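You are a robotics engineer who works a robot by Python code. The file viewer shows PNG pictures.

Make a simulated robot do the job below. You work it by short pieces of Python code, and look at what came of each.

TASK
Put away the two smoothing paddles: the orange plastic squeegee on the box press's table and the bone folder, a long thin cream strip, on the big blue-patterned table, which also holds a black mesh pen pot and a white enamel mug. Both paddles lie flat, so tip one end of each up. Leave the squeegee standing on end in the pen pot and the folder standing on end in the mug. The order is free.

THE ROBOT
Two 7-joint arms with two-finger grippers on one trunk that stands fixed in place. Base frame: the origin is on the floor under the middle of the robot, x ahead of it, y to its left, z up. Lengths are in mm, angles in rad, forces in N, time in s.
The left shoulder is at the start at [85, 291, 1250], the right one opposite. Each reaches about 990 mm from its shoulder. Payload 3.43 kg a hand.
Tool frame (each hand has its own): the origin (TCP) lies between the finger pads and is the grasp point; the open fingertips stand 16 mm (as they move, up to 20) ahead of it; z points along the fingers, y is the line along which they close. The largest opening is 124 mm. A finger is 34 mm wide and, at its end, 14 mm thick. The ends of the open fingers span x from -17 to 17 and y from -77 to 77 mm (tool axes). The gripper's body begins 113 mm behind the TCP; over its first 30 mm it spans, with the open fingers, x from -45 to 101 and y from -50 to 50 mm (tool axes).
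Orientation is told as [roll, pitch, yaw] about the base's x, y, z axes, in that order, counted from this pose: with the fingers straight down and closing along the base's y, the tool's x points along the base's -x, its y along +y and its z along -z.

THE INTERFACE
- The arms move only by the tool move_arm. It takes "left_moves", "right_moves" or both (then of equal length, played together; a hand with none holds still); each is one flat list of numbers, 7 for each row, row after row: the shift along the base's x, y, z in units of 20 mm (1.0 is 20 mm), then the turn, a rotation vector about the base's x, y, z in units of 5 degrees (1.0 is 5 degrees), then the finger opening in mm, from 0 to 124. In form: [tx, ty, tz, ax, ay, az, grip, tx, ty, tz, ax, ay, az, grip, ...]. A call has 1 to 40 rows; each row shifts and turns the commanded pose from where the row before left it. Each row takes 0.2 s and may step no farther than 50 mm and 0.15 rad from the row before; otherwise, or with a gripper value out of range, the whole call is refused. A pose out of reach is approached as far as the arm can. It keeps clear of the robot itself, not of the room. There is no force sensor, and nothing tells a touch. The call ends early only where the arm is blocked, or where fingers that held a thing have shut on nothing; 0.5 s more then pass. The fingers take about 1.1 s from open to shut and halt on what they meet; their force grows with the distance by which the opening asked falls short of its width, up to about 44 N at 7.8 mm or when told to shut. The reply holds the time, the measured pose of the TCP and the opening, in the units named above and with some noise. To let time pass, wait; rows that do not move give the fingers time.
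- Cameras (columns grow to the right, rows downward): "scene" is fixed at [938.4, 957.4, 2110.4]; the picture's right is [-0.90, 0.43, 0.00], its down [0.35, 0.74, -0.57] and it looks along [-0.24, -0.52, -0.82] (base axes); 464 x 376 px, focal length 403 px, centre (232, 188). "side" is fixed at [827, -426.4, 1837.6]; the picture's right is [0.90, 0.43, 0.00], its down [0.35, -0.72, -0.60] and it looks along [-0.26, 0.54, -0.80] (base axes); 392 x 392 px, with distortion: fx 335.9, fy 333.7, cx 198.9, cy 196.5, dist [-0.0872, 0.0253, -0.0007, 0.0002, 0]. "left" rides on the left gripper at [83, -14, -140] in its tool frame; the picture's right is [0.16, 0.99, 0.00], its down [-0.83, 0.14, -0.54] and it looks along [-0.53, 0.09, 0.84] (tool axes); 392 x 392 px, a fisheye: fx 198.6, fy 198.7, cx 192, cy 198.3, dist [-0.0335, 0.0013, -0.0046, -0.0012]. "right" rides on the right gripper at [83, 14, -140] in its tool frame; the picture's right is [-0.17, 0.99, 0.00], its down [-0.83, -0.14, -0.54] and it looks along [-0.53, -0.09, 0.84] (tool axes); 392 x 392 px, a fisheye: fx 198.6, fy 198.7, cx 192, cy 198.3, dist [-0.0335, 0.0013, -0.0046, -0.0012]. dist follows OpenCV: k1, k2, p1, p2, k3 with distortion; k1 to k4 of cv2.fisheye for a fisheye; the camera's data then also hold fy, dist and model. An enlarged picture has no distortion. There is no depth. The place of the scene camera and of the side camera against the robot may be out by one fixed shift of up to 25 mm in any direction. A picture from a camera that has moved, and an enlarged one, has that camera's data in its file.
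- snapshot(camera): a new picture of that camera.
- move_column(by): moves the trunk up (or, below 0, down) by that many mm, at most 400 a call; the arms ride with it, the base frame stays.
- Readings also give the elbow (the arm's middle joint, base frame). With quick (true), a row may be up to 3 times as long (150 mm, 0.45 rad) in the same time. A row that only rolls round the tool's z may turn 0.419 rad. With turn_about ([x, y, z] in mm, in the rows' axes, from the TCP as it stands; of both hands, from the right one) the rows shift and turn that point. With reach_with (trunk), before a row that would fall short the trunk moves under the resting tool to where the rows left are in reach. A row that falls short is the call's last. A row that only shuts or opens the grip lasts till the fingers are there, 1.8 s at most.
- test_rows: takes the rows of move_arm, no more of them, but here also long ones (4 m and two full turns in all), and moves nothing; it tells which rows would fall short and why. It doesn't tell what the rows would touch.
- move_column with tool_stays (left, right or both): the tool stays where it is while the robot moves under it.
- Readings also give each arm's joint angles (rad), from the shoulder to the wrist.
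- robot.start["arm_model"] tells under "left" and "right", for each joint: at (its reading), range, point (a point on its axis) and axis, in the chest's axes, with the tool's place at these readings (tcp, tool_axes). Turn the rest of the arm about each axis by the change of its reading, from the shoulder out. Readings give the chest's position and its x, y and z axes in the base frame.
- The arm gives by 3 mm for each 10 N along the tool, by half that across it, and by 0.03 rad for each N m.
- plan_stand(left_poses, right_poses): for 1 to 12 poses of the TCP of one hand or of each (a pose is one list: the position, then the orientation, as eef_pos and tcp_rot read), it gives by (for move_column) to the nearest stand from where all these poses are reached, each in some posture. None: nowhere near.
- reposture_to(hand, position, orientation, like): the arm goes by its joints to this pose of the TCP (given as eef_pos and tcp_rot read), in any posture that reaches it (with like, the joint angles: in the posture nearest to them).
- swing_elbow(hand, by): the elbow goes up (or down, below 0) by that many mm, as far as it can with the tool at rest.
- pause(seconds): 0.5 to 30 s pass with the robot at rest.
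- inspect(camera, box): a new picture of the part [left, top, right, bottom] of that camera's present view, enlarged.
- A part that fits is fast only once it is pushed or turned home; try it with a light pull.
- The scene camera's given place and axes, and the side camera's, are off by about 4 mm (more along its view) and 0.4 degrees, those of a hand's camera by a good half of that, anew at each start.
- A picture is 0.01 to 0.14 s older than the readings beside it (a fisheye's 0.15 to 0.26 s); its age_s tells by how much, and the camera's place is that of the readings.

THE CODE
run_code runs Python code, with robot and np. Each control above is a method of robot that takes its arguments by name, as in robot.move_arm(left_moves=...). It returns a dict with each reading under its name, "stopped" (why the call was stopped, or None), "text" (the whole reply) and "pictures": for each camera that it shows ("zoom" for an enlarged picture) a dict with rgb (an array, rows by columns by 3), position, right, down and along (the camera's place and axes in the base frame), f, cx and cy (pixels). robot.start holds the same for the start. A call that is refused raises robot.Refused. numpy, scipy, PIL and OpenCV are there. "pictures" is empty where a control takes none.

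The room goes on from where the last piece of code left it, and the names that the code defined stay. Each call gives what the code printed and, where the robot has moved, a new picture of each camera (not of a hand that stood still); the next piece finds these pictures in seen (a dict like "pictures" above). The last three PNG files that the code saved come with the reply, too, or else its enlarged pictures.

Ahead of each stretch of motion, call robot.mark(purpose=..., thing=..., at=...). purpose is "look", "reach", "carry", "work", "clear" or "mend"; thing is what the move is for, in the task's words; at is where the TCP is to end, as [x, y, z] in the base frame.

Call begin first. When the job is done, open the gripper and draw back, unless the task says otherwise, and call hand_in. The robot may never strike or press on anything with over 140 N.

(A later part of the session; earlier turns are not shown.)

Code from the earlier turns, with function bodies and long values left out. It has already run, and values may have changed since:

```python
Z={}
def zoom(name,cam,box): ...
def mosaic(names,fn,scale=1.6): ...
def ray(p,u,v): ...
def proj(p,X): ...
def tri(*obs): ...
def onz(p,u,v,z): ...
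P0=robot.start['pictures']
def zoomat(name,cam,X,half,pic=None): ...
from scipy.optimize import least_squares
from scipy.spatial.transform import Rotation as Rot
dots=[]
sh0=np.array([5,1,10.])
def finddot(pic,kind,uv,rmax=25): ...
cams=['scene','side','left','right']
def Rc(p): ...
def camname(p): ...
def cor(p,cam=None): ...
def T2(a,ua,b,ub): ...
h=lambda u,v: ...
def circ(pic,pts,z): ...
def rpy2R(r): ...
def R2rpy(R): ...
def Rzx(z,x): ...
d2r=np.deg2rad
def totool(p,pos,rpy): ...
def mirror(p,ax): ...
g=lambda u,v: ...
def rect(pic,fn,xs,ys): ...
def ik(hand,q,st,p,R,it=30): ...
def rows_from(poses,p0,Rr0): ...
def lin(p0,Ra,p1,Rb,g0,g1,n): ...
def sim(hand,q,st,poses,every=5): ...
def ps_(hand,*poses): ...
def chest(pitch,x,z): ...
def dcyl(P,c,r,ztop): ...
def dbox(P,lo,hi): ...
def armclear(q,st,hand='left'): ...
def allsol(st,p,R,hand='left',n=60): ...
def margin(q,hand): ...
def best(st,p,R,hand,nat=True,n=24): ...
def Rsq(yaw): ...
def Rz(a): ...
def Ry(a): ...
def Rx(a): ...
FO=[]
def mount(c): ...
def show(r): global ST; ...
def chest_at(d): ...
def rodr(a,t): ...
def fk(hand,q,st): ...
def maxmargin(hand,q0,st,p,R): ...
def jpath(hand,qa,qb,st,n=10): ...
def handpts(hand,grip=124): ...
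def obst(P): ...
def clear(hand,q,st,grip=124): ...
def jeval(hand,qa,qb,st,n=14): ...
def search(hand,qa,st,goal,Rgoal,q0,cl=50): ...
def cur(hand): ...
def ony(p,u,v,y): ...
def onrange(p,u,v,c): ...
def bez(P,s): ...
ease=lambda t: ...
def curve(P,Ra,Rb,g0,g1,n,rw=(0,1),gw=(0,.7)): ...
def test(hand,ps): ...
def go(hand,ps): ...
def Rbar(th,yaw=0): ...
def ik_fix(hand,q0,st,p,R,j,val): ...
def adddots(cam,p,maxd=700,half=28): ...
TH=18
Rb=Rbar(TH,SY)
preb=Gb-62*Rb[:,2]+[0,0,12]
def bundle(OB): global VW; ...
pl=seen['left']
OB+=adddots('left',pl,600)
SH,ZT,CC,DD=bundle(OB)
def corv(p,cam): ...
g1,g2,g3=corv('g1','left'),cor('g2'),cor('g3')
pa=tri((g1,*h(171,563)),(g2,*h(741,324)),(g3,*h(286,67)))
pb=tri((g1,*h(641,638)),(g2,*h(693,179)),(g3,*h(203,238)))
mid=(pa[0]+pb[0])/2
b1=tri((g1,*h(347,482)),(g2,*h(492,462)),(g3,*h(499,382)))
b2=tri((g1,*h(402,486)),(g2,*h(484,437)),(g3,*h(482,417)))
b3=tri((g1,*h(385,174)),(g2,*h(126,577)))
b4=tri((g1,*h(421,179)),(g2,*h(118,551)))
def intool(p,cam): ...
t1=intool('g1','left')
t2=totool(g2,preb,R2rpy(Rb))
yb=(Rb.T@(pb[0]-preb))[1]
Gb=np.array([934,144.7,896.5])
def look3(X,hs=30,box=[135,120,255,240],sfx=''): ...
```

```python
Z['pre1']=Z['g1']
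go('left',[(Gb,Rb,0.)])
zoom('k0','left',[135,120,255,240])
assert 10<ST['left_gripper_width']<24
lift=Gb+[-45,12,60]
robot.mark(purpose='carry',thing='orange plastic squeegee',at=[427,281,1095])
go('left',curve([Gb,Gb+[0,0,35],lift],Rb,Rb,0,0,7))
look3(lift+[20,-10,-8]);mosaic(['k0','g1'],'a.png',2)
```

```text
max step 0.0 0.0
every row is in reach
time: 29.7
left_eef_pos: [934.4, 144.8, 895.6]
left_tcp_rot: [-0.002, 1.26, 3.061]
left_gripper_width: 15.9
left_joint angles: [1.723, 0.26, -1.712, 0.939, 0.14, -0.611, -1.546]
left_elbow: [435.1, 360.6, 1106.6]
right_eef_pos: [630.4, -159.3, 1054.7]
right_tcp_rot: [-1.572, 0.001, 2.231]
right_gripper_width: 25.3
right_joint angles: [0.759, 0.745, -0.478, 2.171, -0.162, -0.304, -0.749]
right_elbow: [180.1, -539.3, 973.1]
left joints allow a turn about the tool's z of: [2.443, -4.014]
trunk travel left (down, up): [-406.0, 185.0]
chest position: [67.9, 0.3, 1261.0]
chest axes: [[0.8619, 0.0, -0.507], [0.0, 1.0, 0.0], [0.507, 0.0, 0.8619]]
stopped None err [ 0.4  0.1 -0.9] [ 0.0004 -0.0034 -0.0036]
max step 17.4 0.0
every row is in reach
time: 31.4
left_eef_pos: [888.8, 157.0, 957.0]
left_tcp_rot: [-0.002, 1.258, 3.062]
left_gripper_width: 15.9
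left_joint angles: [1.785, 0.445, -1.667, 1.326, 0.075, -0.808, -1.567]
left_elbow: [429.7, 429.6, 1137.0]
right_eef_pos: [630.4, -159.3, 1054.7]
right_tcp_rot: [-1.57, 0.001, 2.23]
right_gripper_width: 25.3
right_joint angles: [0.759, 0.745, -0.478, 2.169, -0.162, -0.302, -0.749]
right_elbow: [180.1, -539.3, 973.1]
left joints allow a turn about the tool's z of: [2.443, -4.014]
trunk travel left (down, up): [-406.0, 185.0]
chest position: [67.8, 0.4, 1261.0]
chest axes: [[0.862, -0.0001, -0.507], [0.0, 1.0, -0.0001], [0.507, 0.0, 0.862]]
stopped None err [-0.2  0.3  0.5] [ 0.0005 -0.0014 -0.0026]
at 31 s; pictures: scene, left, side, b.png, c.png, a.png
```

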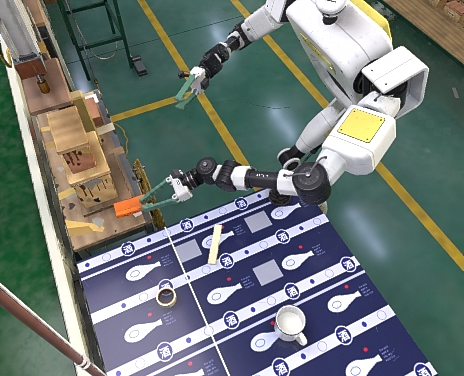

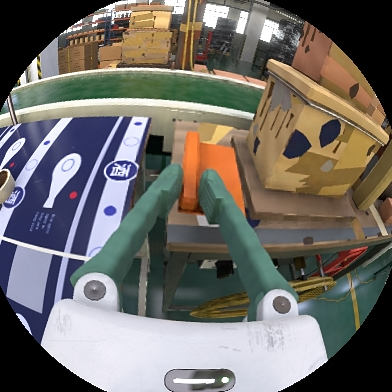

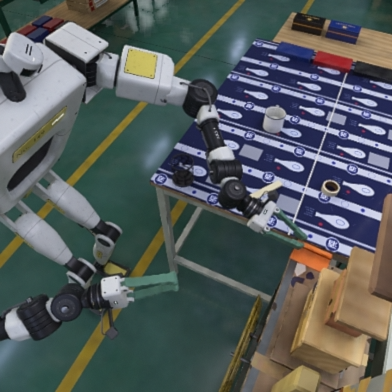

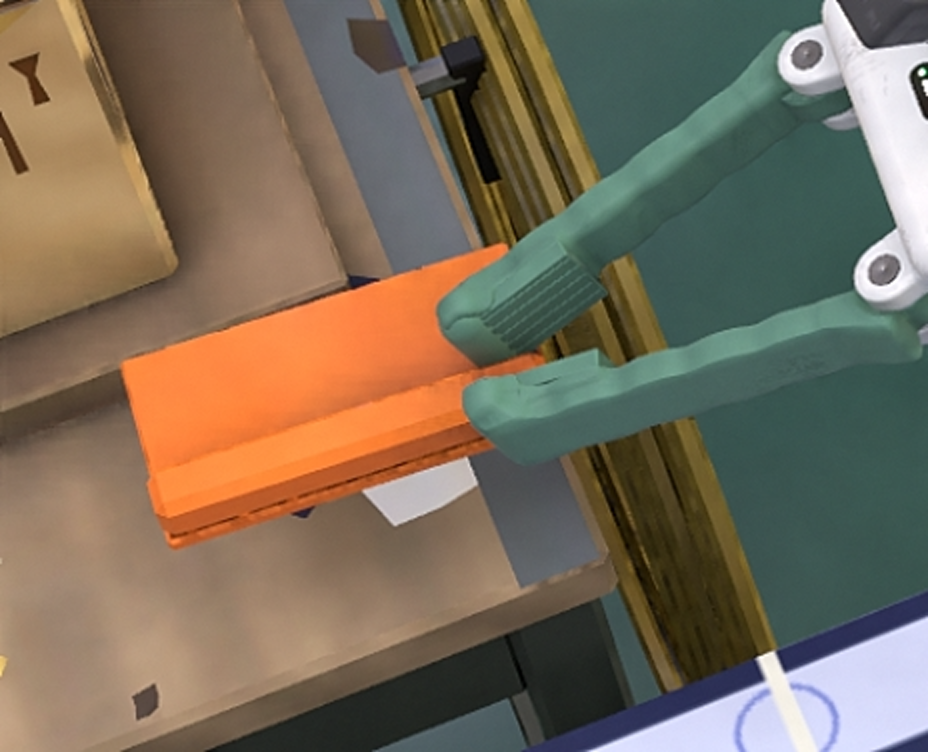

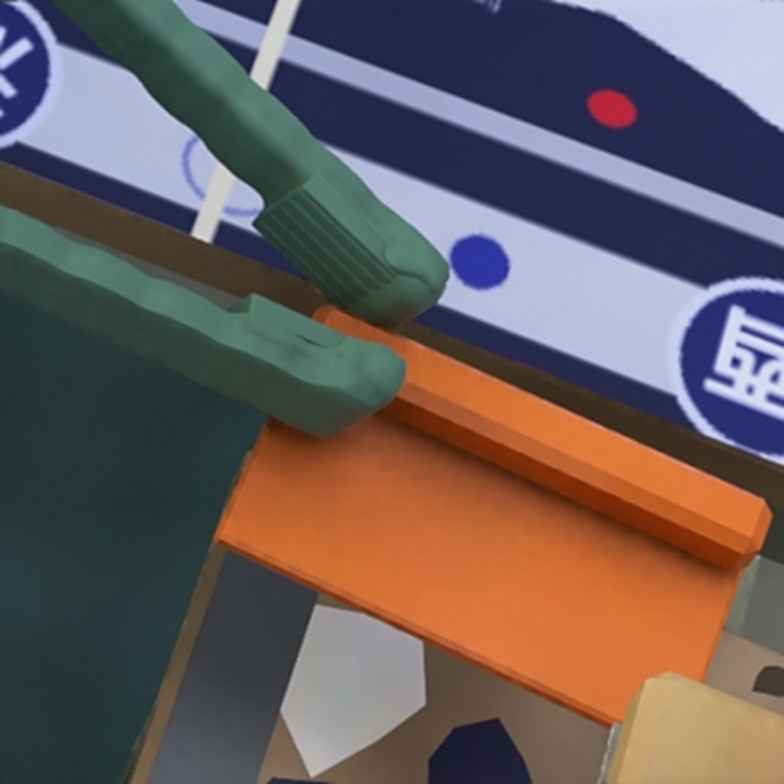

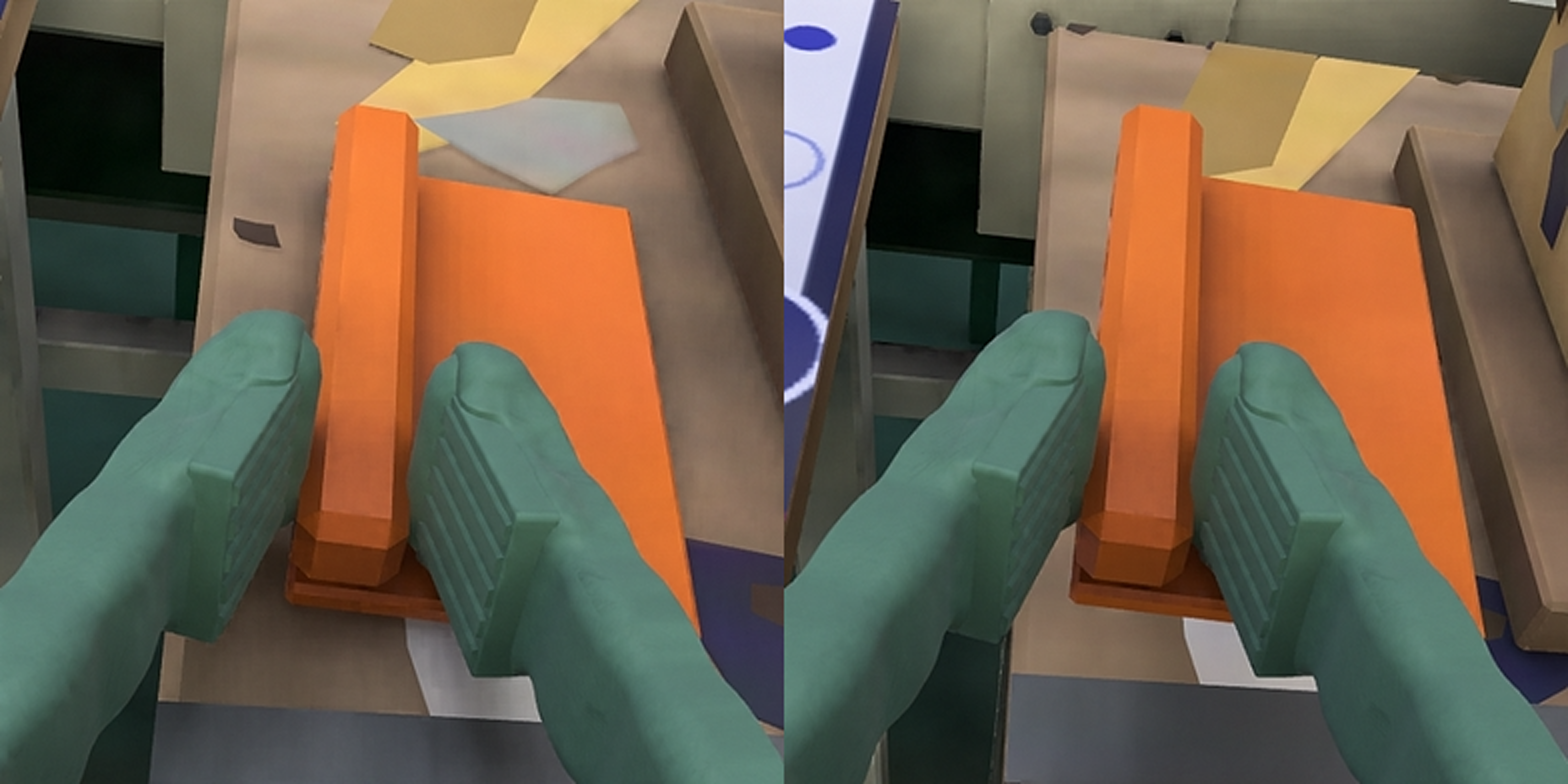

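```python
p1,p2=cor('p1'),cor('p2')
print(circ(p1,[h(282,262),h(500,88),h(721,280)],970),circ(p2,[h(128,238),h(355,65),h(582,240)],970))
POT=np.array([427.,281.5])
def potpose(ph,z):
    Ro=Rz(ph)@Ry(90);return np.r_[POT,z]+Ro@np.array([0,23.8,18.]),Ro@Rbar(TH)
def objpts(p,R):
    Ro=R@Rbar(TH).T;return np.array([[x-4.5,y-23.8,z-26] for x in(0,55,110) for y in(-32.5,32.5) for z in(0,20)])@Ro.T+p
for ph in (45,60,75,90):
    hv,Rp=potpose(ph,1088)
    print(ph,[maxmargin('left',[2.7,.8,-1.8,2.2,-1.2,.4,d2r(ph)],ST,*potpose(ph,z)) for z in (1088,985)])
    ps=curve([lift,[790,260,1080],[540,340,1105],hv],Rb,Rp,0,0,24,rw=(0.05,.92))
    print('obj clear',min(obst(objpts(p,R)).min() for p,R,_ in ps[:17]).round())
    full=ps+lin(hv,Rp,hv-[0,0,103],Rp,0,0,6)
    sim('left',ST['left_joint angles'],ST,full,6);test('left',full)
```

```text
(array([428.1, 282.5]), np.float64(41.0)) (array([428.4, 281.5]), np.float64(41.1))
45 [(0.13, array([ 2.84,  0.93, -2.06,  2.12, -1.33,  0.71,  0.38]), array([ 282.,  584., 1408.])), (0.31, array([ 2.66,  0.94, -2.18,  2.15, -1.16,  0.49,  0.39]), array([ 305.,  586., 1367.]))]
obj clear 39.0
6 [ 837.  200. 1005.] [ 1.75  0.58 -1.28  1.59 -0.55 -0.97 -1.27] elb [ 405.  477. 1141.] j5 [ 590.  271. 1156.] err 0.0
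12 [ 663.  283. 1075.] [ 2.42  0.72 -1.65  1.84 -1.43 -0.15 -0.04] elb [ 381.  521. 1345.] j5 [ 528.  288. 1370.] err 0.0
18 [ 482.  317. 1093.] [ 2.74  0.88 -1.93  1.99 -1.44  0.58  0.24] elb [ 308.  569. 1400.] j5 [ 473.  347. 1406.] err 0.0
24 [ 423.  311. 1088.] [ 2.74  0.96 -1.92  2.11 -1.43  0.69  0.37] elb [ 290.  589. 1388.] j5 [ 445.  359. 1395.] err 0.0
30 [423. 311. 985.] [ 2.54  0.98 -2.    2.14 -1.27  0.46  0.38] elb [ 308.  594. 1340.] j5 [ 460.  367. 1297.] err 0.0
max step 37.9 0.131
every row is in reach
60 [(0.15, array([ 2.82,  1.02, -1.99,  2.19, -1.32,  0.66,  0.69]), array([ 263.,  605., 1389.])), (0.29, array([ 2.62,  1.04, -2.09,  2.22, -1.17,  0.42,  0.66]), array([ 283.,  609., 1345.]))]
obj clear 36.0
6 [ 837.  200. 1005.] [ 1.73  0.58 -1.27  1.59 -0.53 -0.99 -1.26] elb [ 405.  475. 1137.] j5 [ 589.  269. 1152.] err 0.0
12 [ 662.  283. 1075.] [ 2.44  0.71 -1.68  1.87 -1.43 -0.18  0.14] elb [ 381.  519. 1349.] j5 [ 522.  282. 1368.] err 0.0
18 [ 477.  316. 1093.] [ 2.7   0.95 -1.85  2.06 -1.44  0.53  0.52] elb [ 297.  585. 1384.] j5 [ 455.  359. 1406.] err 0.0
24 [ 415.  309. 1088.] [ 2.69  1.05 -1.82  2.19 -1.42  0.65  0.68] elb [ 272.  609. 1367.] j5 [ 419.  376. 1394.] err 0.0
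30 [415. 309. 985.] [ 2.49  1.07 -1.92  2.22 -1.27  0.4   0.65] elb [ 285.  614. 1321.] j5 [ 436.  383. 1296.] err 0.0
max step 38.2 0.14
every row is in reach
75 [(0.16, array([ 2.81,  1.1 , -1.92,  2.28, -1.31,  0.61,  1.  ]), array([ 246.,  620., 1373.])), (0.21, array([ 2.45,  1.14, -1.85,  2.3 , -1.25,  0.33,  0.94]), array([ 266.,  628., 1308.]))]
obj clear 34.0
6 [ 837.  200. 1005.] [ 1.72  0.57 -1.26  1.59 -0.5  -1.02 -1.26] elb [ 404.  473. 1132.] j5 [ 587.  266. 1148.] err 0.0
12 [ 661.  283. 1075.] [ 2.5   0.7  -1.77  1.9  -1.38 -0.19  0.34] elb [ 378.  515. 1366.] j5 [ 515.  274. 1364.] err 0.0
18 [ 473.  313. 1093.] [ 2.66  1.   -1.76  2.13 -1.44  0.47  0.8 ] elb [ 288.  598. 1370.] j5 [ 434.  366. 1404.] err 0.0
24 [ 409.  305. 1088.] [ 2.66  1.12 -1.73  2.27 -1.4   0.59  0.99] elb [ 256.  623. 1350.] j5 [ 391.  385. 1392.] err 0.0
30 [409. 305. 985.] [ 2.45  1.14 -1.84  2.3  -1.26  0.33  0.94] elb [ 266.  628. 1307.] j5 [ 410.  392. 1295.] err 0.0
max step 38.4 0.15
every row is in reach
90 [(0.15, array([ 2.74,  1.15, -1.79,  2.37, -1.32,  0.54,  1.32]), array([ 237.,  631., 1355.])), (0.13, array([ 2.21,  1.19, -1.53,  2.39, -1.34,  0.24,  1.25]), array([ 256.,  637., 1271.]))]
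obj clear 34.0
6 [ 837.  200. 1005.] [ 1.7   0.57 -1.26  1.6  -0.46 -1.04 -1.26] elb [ 403.  472. 1128.] j5 [ 585.  264. 1142.] err 0.0
12 [ 660.  282. 1075.] [ 1.1   0.15 -0.21  2.05  0.15 -1.9  -2.22] elb [318. 343. 947.] j5 [ 484.  275. 1158.] err 0.218
18 [ 470.  310. 1093.] [ 0.6   0.34 -0.3   2.47  0.56 -1.9  -1.7 ] elb [142. 412. 889.] j5 [ 317.  292. 1066.] err 0.781
24 [ 403.  300. 1088.] [ 0.49  0.22 -0.26  2.47  0.56 -1.9  -1.63] elb [ 99. 367. 872.] j5 [ 296.  275. 1043.] err 0.886
30 [403. 300. 985.] [ 0.36  0.22 -0.26  2.47  0.56 -1.9  -1.67] elb [ 52. 369. 874.] j5 [ 269.  277. 1018.] err 0.642
max step 38.6 0.161
every row is in reach
at 31 s; pictures: scene, side
```

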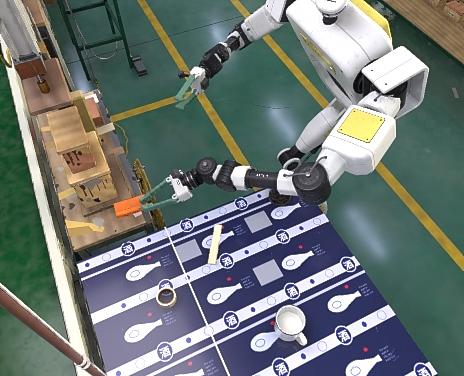

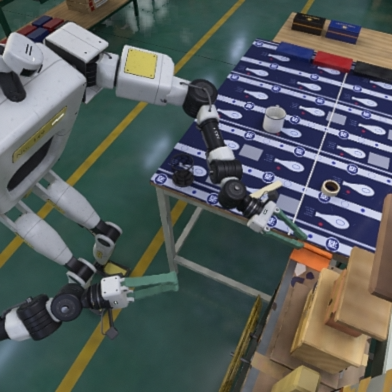

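```python
PH=50;POT=np.array([428.,282.])
hv,Rp=potpose(PH,1090)
robot.mark(purpose='carry',thing='orange plastic squeegee',at=hv.tolist())
go('left',curve([lift,[790,260,1080],[540,340,1105],hv],Rb,Rp,0,0,25,rw=(0.05,.92)))
look3([428,282,1000],38,[130,100,260,230])
zoomat('r','right',[428,282,1000],28);mosaic(['g3','r'],'c.png',2)
```

```text
max step 36.5 0.128
every row is in reach
time: 36.9
left_eef_pos: [421.1, 310.5, 1091.5]
left_tcp_rot: [0.002, -0.313, -2.273]
left_gripper_width: 15.9
left_joint angles: [2.772, 0.979, -1.939, 2.135, -1.4, 0.693, 0.471]
left_elbow: [282.4, 594.6, 1385.4]
right_eef_pos: [630.4, -159.2, 1054.8]
right_tcp_rot: [-1.572, -0.001, 2.232]
right_gripper_width: 25.3
right_joint angles: [0.761, 0.745, -0.475, 2.173, -0.166, -0.305, -0.747]
right_elbow: [178.8, -540.7, 971.2]
left joints allow a turn about the tool's z of: [3.491, -2.443]
trunk travel left (down, up): [-406.0, 185.0]
chest position: [67.3, 0.2, 1259.8]
chest axes: [[0.8613, 0.0, -0.5081], [0.0, 1.0, 0.0], [0.5081, 0.0, 0.8613]]
stopped None err [-0.2 -0.6  1.5] [-0.0003 -0.0022 -0.0035]
at 37 s; pictures: scene, left, side, a.png, b.png, c.png
```

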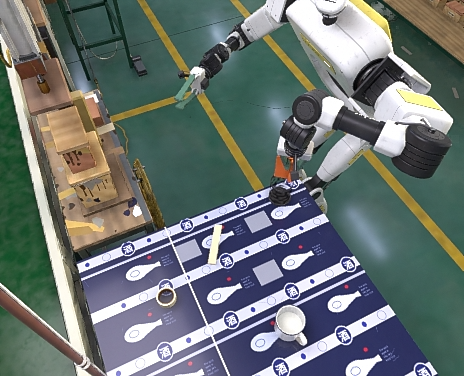

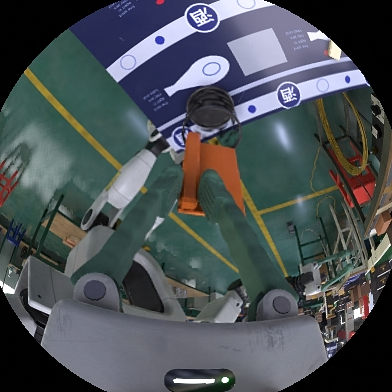

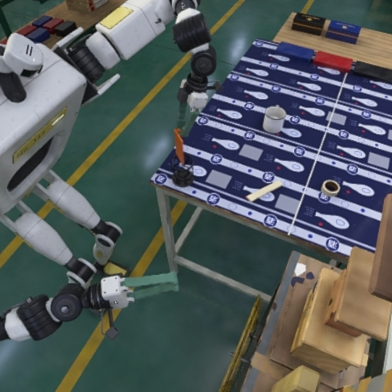

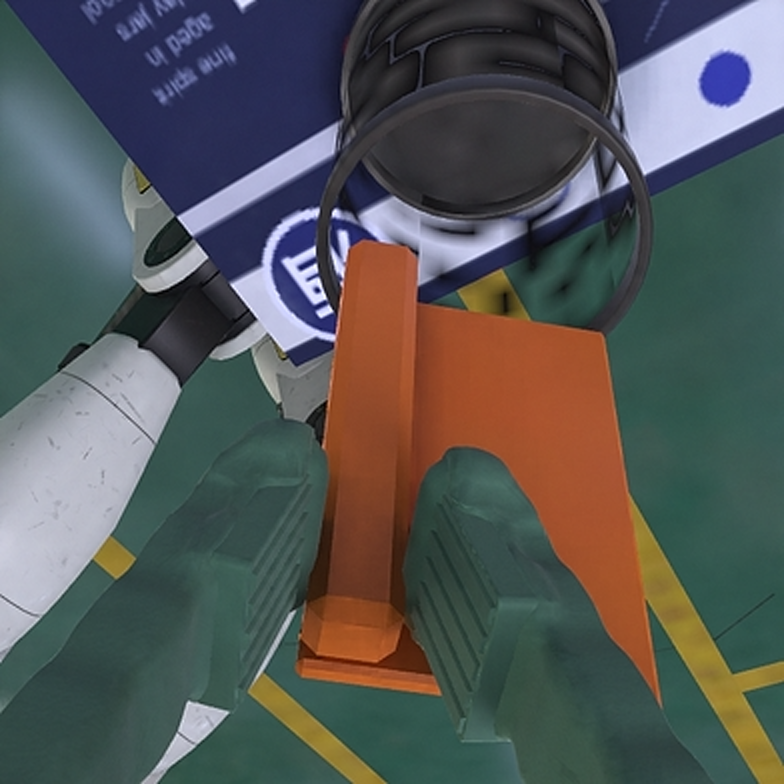

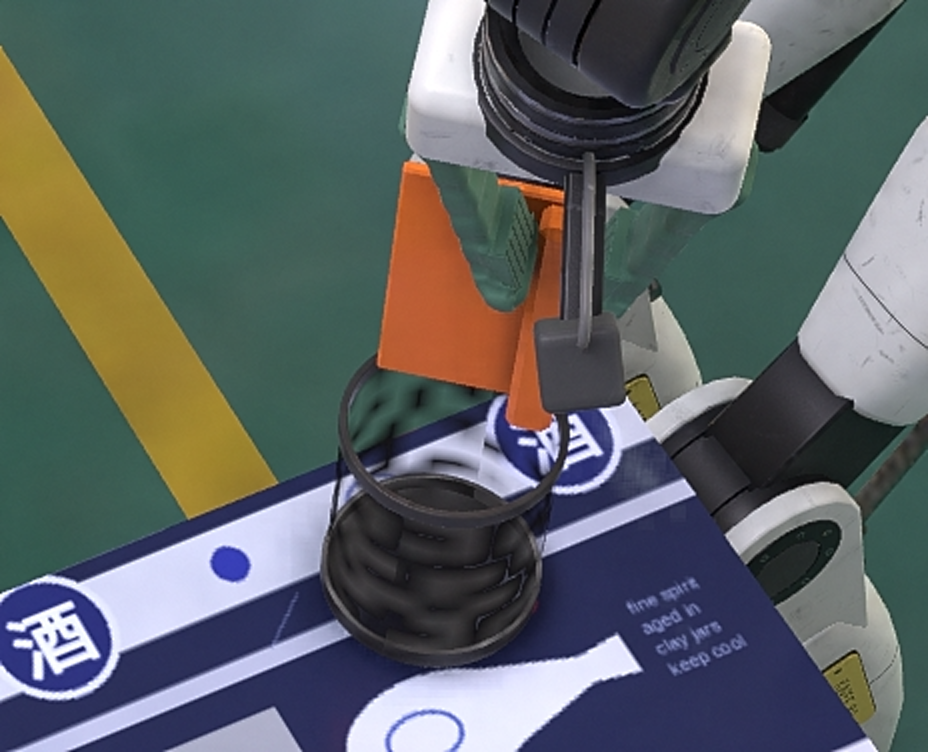

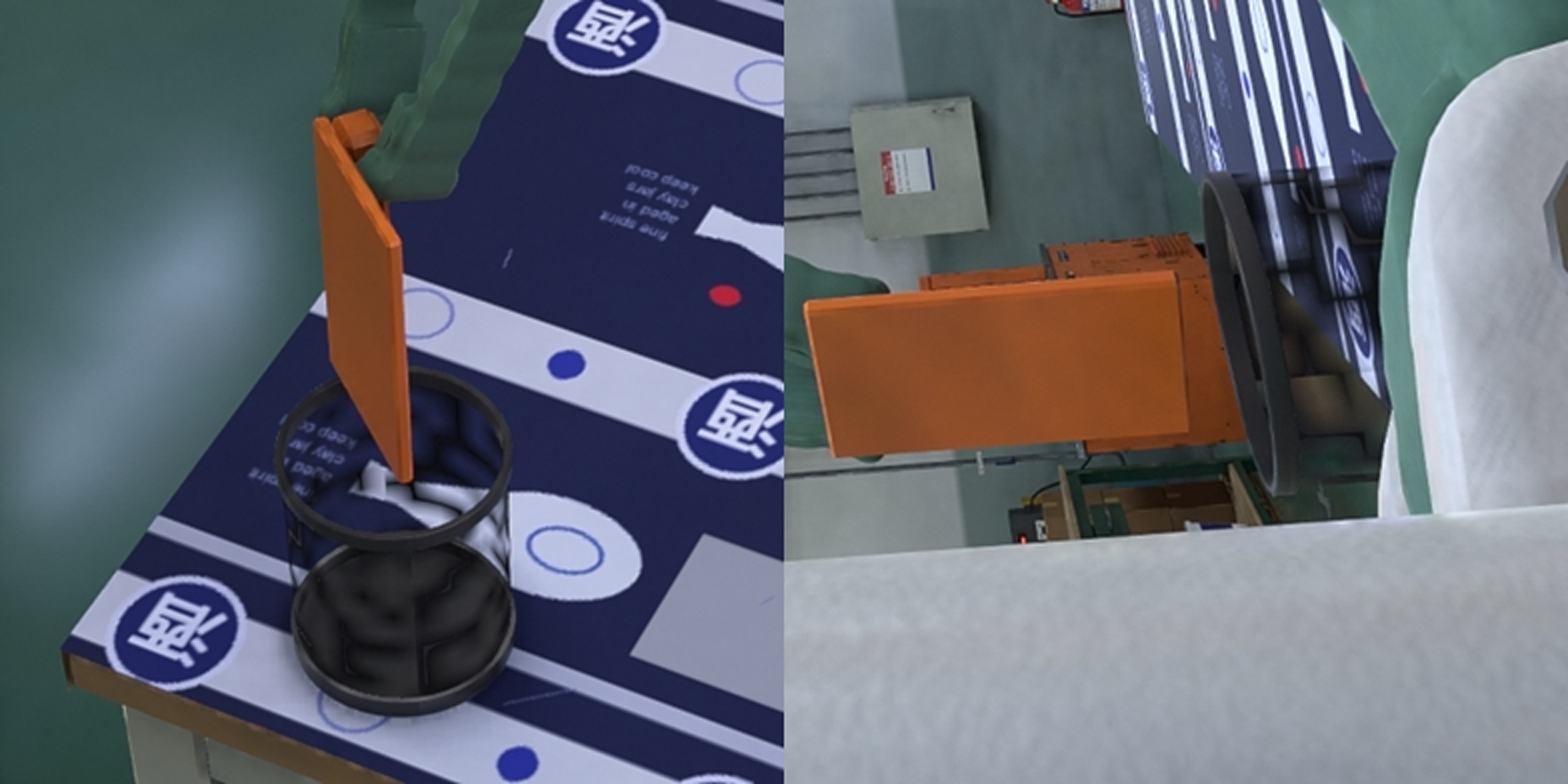

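```python
g1,g2,g3,gr=cor('g1','left'),cor('g2'),cor('g3'),cor('r','right')
def fitpose(obs,p0,Rr0):
    def r(x):
        R=Rot.from_rotvec(x[3:]).as_matrix()@Rr0
        return np.concatenate([proj(c,x[:3]+R@np.array(m))[0]-h(*uv) for c,m,uv in obs])
    s=least_squares(r,np.r_[p0,0,0,0]);print('res',s.fun.round(1));return s.x[:3],Rot.from_rotvec(s.x[3:]).as_matrix()@Rr0
Ro=Rz(PH)@Ry(90)
obs=[(g2,(109,-31.5,4.5),(378,368)),(g2,(.5,-31.5,2.5),(403,166)),(g2,(107.5,18.8,19),(516,428)),(g2,(107.5,28.8,19),(545,431)),
(g3,(.5,-31.5,2.5),(394,243)),(g3,(109,-31.5,2.5),(405,482)),(g3,(.5,31.5,2.5),(321,118)),(g3,(109,31.5,0),(330,358))]
po,Rof=fitpose(obs,[428,282,1096],Ro)
print('axis',Rof[:,0].round(3),'top centre',(po+Rof@[0,0,8]).round(1),'bottom centre',(po+Rof@[109.5,0,8]).round(1))
print('rim ends',tri((g2,*h((339+571)/2,(420+445)/2)),(g3,*h((274+514)/2,(458+452)/2))),'base',tri((g2,*h((321+543)/2,(555+578)/2)),(g3,*h((291+516)/2,(625+620)/2))))
for z in (968,970):
    print(z,'left',circ(g1,[h(317,250),h(485,75),h(654,225),h(603,333),h(365,120),h(612,125)],z),'scene',circ(g2,[h(339,420),h(571,445),h(376,355)],z),'side',circ(g3,[h(274,456),h(514,450),h(412,365),h(332,377)],z))
zb=(po+Rof@[109.5,0,8])[2]
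print('left cam: bar far top',onz(g1,*h(381,243),zb+3-1.5).round(1),'fit',(po+Rof@[106.5,23.8,19.5]).round(1),'blade',onz(g1,*h(604,334),zb+1-1.5).round(1),(po+Rof@[108.5,-31,5]).round(1))
print('right cam: bottom',onrange(gr,*h(1173-784,271),POT),onrange(gr,*h(1188-784,432),POT),'rim',onrange(gr,*h(1205-784,174),POT),onrange(gr,*h(1275-784,495),POT))
```

```text
res [ 1.3 -0.1  1.2  0.5 -1.  -1.1 -1.3  0.3  0.6  1.3  0.3 -1.  -0.3  0.  -0.3 -0.4]
axis [-0.011  0.004 -1.   ] top centre [ 426.4  282.3 1096.3] bottom centre [425.1 282.7 986.9]
rim ends (array([427.5, 283.3, 966.1]), [0.3, 0.3]) base (array([427.3, 281.8, 878.2]), [0.6, 0.6])
968 left (array([429.3, 284.8]), np.float64(41.0)) scene (array([427.2, 282.1]), np.float64(41.3)) side (array([427. , 283.7]), np.float64(41.5))
970 left (array([429.9, 286. ]), np.float64(40.7)) scene (array([428.1, 283.3]), np.float64(41.3)) side (array([427.9, 282.1]), np.float64(41.4))
left cam: bar far top [415.6 308.  988.4] fit [414.5 306.8 990.1] blade [449.4 259.8 986.4] [446.9 260.4 987.5]
right cam: bottom [442.3 285.5 984.1] [403.2 276.  989. ] rim [466.5 291.4 968.4] [387.4 272.1 968.1]
at 37 s; pictures: none, as the robot has not moved
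```

```python
Rp2=Rot.from_rotvec(np.cross(Rof[:,0],[0,0,-1])).as_matrix()@Rp
dn=hv+[1.2,.6,-100]
robot.mark(purpose='carry',thing='orange plastic squeegee',at=dn.tolist())
ps=curve([hv,dn],Rp,Rp2,0,0,12,rw=(0,.2))
ps=[(np.r_[hv[:2]+(dn-hv)[:2]*min(1,(i+1)/2),p[2]],R,g_) for i,(p,R,g_) in enumerate(ps)]
go('left',ps)
look3([428,282,940],34,[120,90,280,250])
zoomat('r','right',[428,282,960],22);mosaic(['g3','r'],'c.png',2)
```

```text
max step 12.9 0.007
every row is in reach
time: 39.7
left_eef_pos: [420.3, 311.8, 991.3]
left_tcp_rot: [0.016, -0.307, -2.27]
left_gripper_width: 15.9
left_joint angles: [2.587, 1.009, -2.032, 2.173, -1.239, 0.454, 0.475]
left_elbow: [295.6, 599.6, 1344.1]
right_eef_pos: [630.4, -159.3, 1054.7]
right_tcp_rot: [-1.572, -0.001, 2.232]
right_gripper_width: 25.3
right_joint angles: [0.759, 0.744, -0.475, 2.171, -0.166, -0.305, -0.747]
right_elbow: [181.7, -540.6, 971.6]
left joints allow a turn about the tool's z of: [3.491, -2.443]
trunk travel left (down, up): [-406.0, 185.0]
chest position: [67.3, 0.1, 1260.3]
chest axes: [[0.8616, 0.0, -0.5077], [0.0, 1.0, 0.0], [0.5077, 0.0, 0.8616]]
stopped None err [-2.2  0.1  1.3] [-0.0004 -0.0049  0.0038]
at 40 s; pictures: scene, left, side, a.png, b.png, c.png
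```

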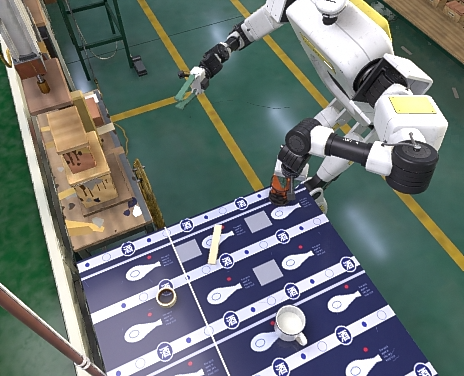

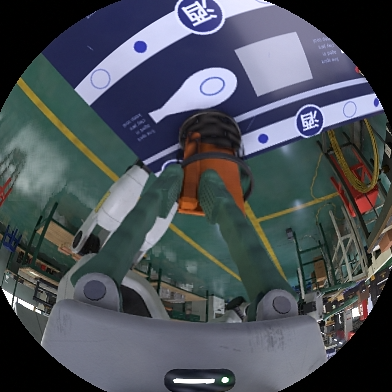

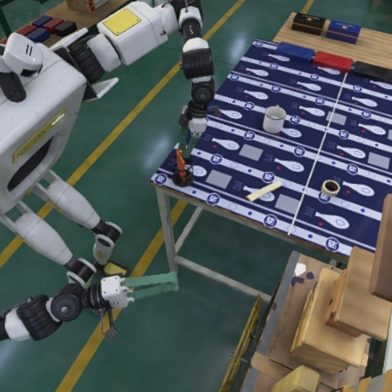

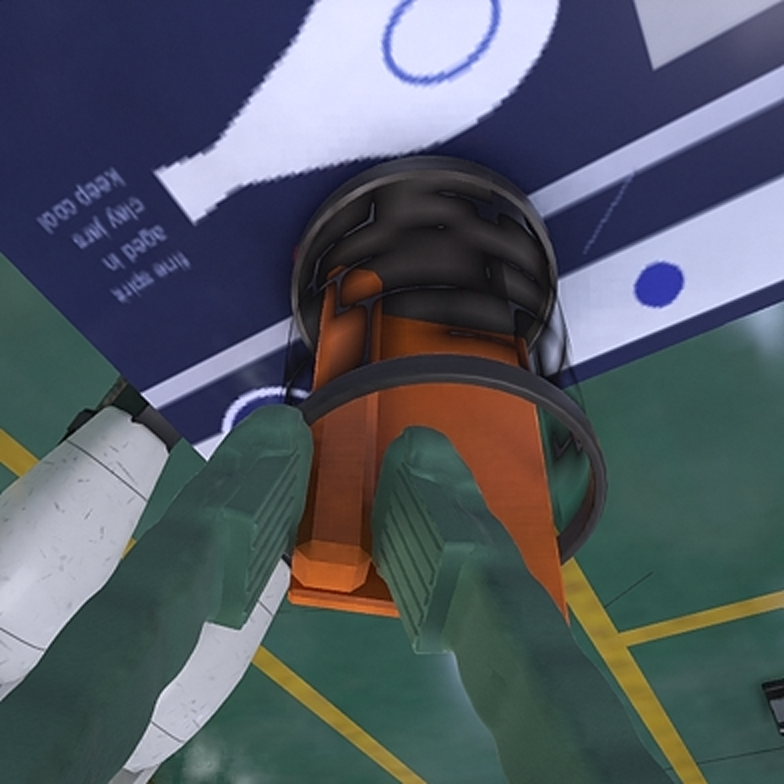

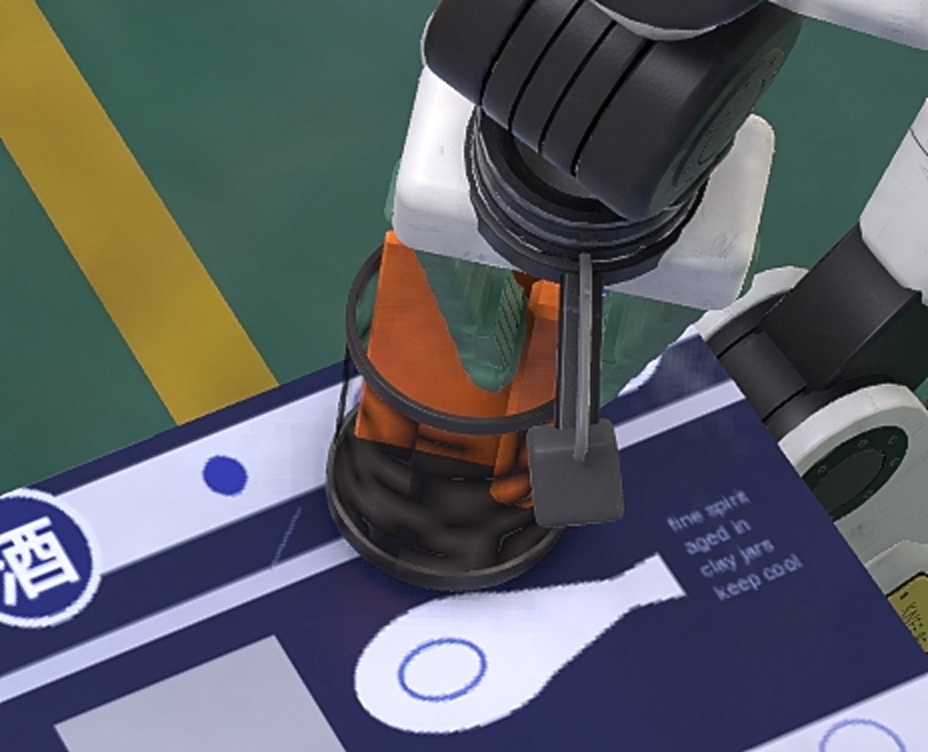

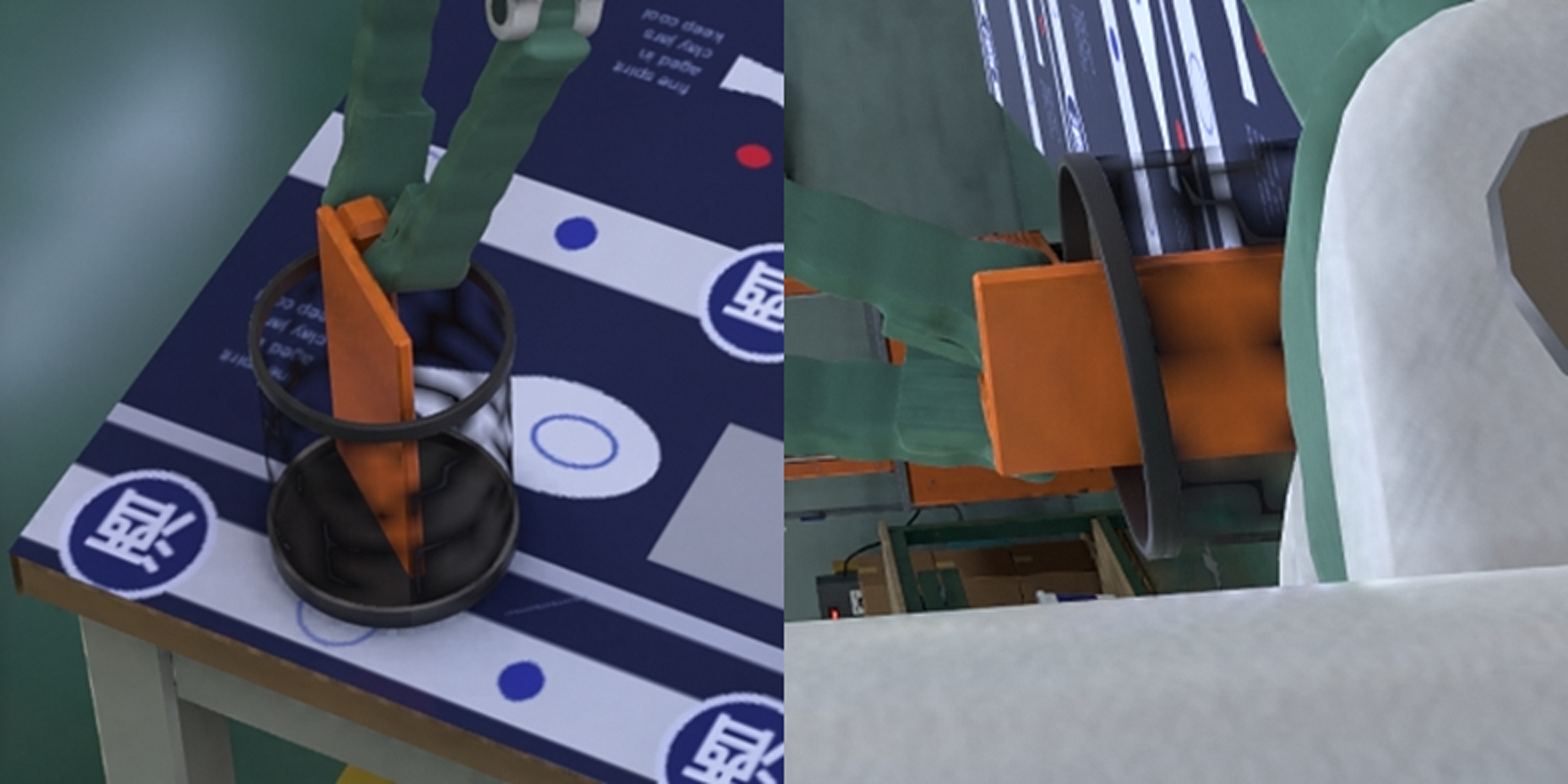

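```python
zoom('f_scene2','scene',[180,210,250,280]);zoom('f_side2','side',[232,158,297,223])
print('folder image change',np.abs(Z['f_side2']['rgb'].astype(int)-Z['f_side']['rgb']).mean(2).__gt__(60).sum())
FC=np.array([T2('f_scene',a,'f_side',b)[0] for a,b in [((230,80),(114,258)),((268,83),(89,231)),((195,286),(305,156)),((234,290),(282,134))]]);print(FC)
fa=np.r_[FC[:2,:2].mean(0),870.];fb=np.r_[FC[2:,:2].mean(0),870.];fd=(fb-fa)/np.linalg.norm(fb-fa)
Rf=Rzx([0,0,-1],fd);Gf=fb-fd*36+[1.5,0,19.5];hf=Gf+[0,0,42]
away=curve([dn,dn+[5,8,110],hf+[-90,-30,75],hf],Rp2,Rf,26,46,20,rw=(.2,.9),gw=(.3,.8))
sim('left',ST['left_joint angles'],ST,away+lin(hf,Rf,Gf,Rf,46,46,5));print([p.round() for p,_,_ in away[:8]])
assert test('left',away+lin(hf,Rf,Gf,Rf,46,46,5))
robot.mark(purpose='clear',thing='orange plastic squeegee',at=dn.tolist())
go('left',[(dn,Rp2,26.)])
look3([428,282,940],34,[120,90,280,250])
zoomat('r','right',[428,282,960],22);mosaic(['g3','r'],'c.png',2)
```

```text
folder image change 0
[[694.4 291.  880.3]
 [673.3 303.7 880.1]
 [773.5 415.6 880.4]
 [754.  427.8 879.1]]
5 [ 438.  317. 1026.] [ 2.65  0.98 -2.01  2.11 -1.3   0.54  0.43] elb [ 294.  596. 1362.] j5 [ 460.  375. 1336.] err 0.0
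10 [ 552.  343. 1030.] [ 2.62  0.78 -2.08  1.71 -1.34  0.52  0.24] elb [ 346.  542. 1382.] j5 [ 557.  366. 1346.] err 0.0
15 [698. 378. 965.] [ 2.42  0.47 -2.23  1.08 -1.24  0.52  0.01] elb [ 427.  442. 1344.] j5 [ 682.  353. 1281.] err 0.0
20 [746. 391. 932.] [ 2.3   0.3  -2.36  0.72 -1.19  0.66 -0.1 ] elb [ 456.  385. 1301.] j5 [ 723.  347. 1240.] err 0.0
25 [746. 391. 890.] [ 2.23  0.3  -2.35  0.69 -1.13  0.63 -0.08] elb [ 459.  383. 1274.] j5 [ 723.  349. 1199.] err 0.0
[array([423., 312., 992.]), array([423., 312., 998.]), array([ 425.,  313., 1006.]), array([ 430.,  315., 1016.]), array([ 438.,  317., 1026.]), array([ 451.,  321., 1034.]), array([ 469.,  325., 1039.]), array([ 493.,  330., 1040.])]
max step 35.9 0.037
every row is in reach
max step 0.0 0.0
every row is in reach
time: 40.2
left_eef_pos: [420.3, 311.8, 991.3]
left_tcp_rot: [0.016, -0.307, -2.27]
left_gripper_width: 26.4
left_joint angles: [2.587, 1.009, -2.032, 2.173, -1.239, 0.452, 0.475]
left_elbow: [295.6, 599.6, 1344.1]
right_eef_pos: [630.4, -159.3, 1054.8]
right_tcp_rot: [-1.572, -0.001, 2.232]
right_gripper_width: 25.3
right_joint angles: [0.759, 0.744, -0.475, 2.171, -0.166, -0.305, -0.747]
right_elbow: [181.7, -540.6, 971.6]
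left joints allow a turn about the tool's z of: [3.491, -2.443]
trunk travel left (down, up): [-406.0, 185.0]
chest position: [67.2, 0.1, 1260.3]
chest axes: [[0.8616, 0.0, -0.5076], [0.0, 1.0, 0.0], [0.5076, 0.0, 0.8616]]
stopped None err [-2.2  0.1  1.3] [-0.0004 -0.0049  0.0038]
at 40 s; pictures: scene, left, side, a.png, b.png, c.png
```

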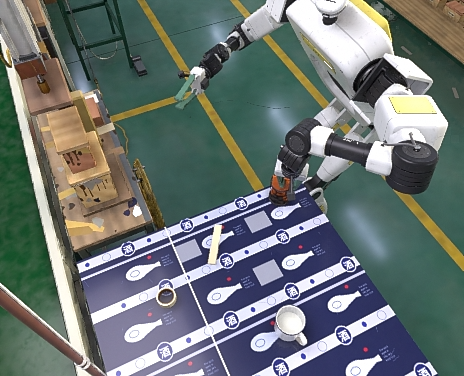

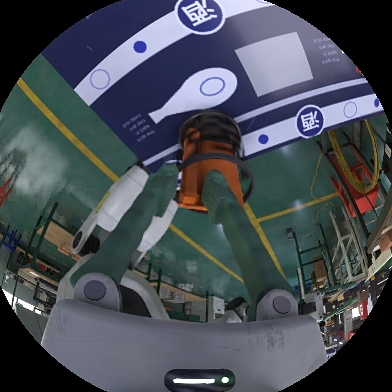

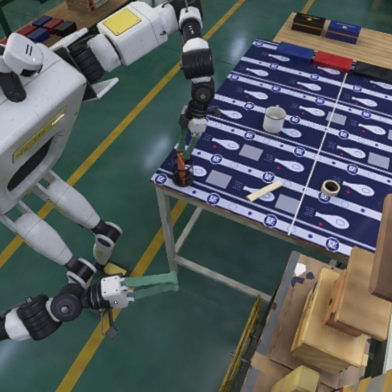

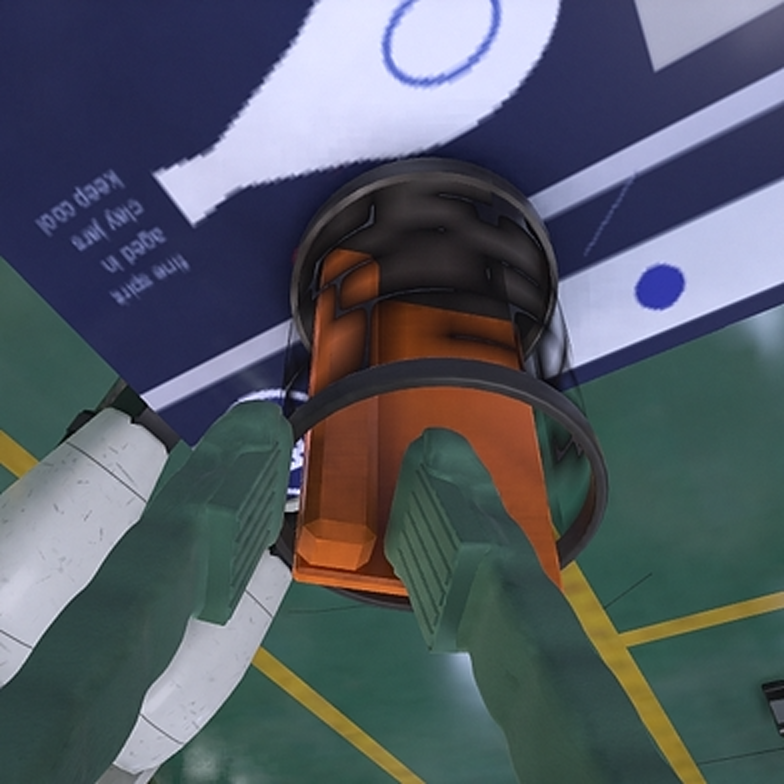

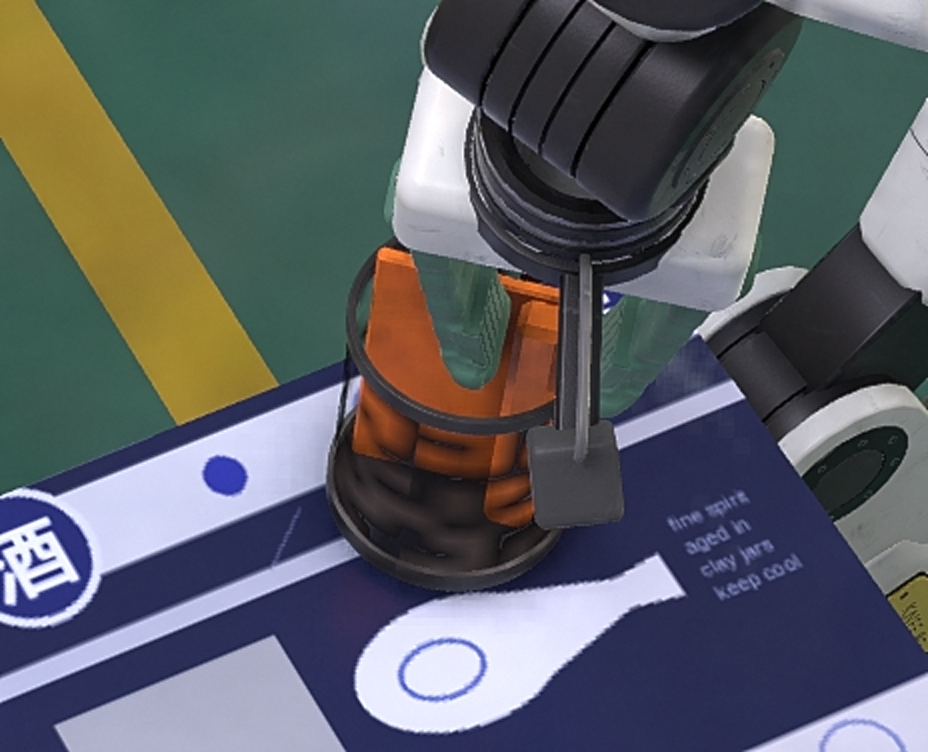

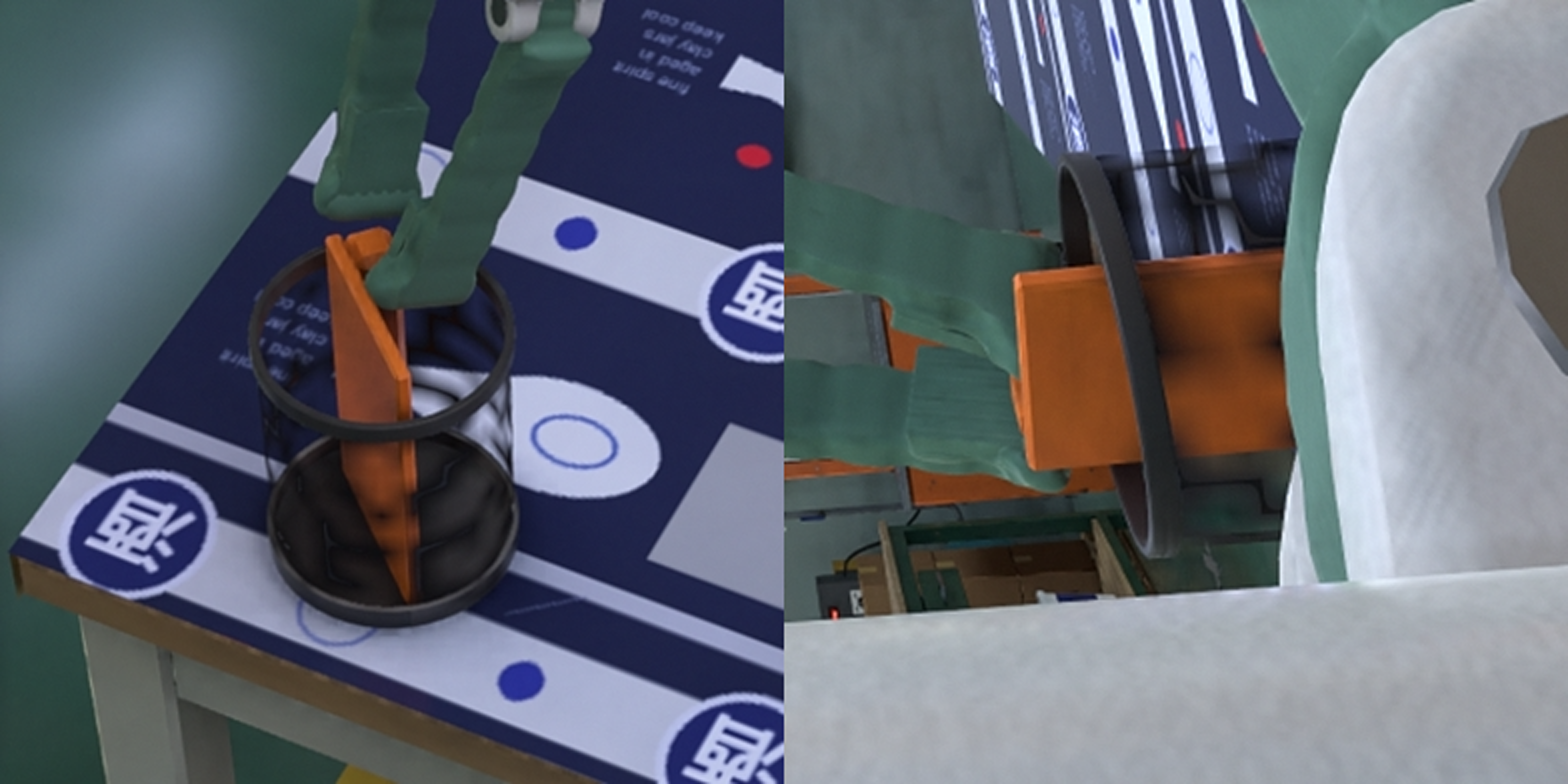

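```python
robot.mark(purpose='reach',thing='bone folder',at=Gf.tolist())
go('left',away)
look3([735,375,895],38,[120,110,290,300])
```

```text
max step 35.9 0.037
every row is in reach
time: 44.5
left_eef_pos: [745.0, 391.8, 931.7]
left_tcp_rot: [-0.002, -0.002, -2.146]
left_gripper_width: 44.6
left_joint angles: [2.3, 0.305, -2.354, 0.717, -1.199, 0.663, -0.112]
left_elbow: [454.6, 385.8, 1299.3]
right_eef_pos: [630.3, -159.3, 1054.9]
right_tcp_rot: [-1.572, -0.001, 2.232]
right_gripper_width: 25.3
right_joint angles: [0.763, 0.745, -0.473, 2.175, -0.166, -0.307, -0.745]
right_elbow: [176.8, -540.9, 968.4]
left joints allow a turn about the tool's z of: [2.967, -3.316]
trunk travel left (down, up): [-406.0, 185.0]
chest position: [67.3, 0.0, 1259.3]
chest axes: [[0.8611, 0.0, -0.5085], [0.0, 1.0, 0.0001], [0.5085, 0.0, 0.8611]]
stopped None err [-0.8  0.4  0.2] [-0.0006  0.0028 -0.0041]
at 45 s; pictures: scene, left, side, a.png, b.png, c.png
```

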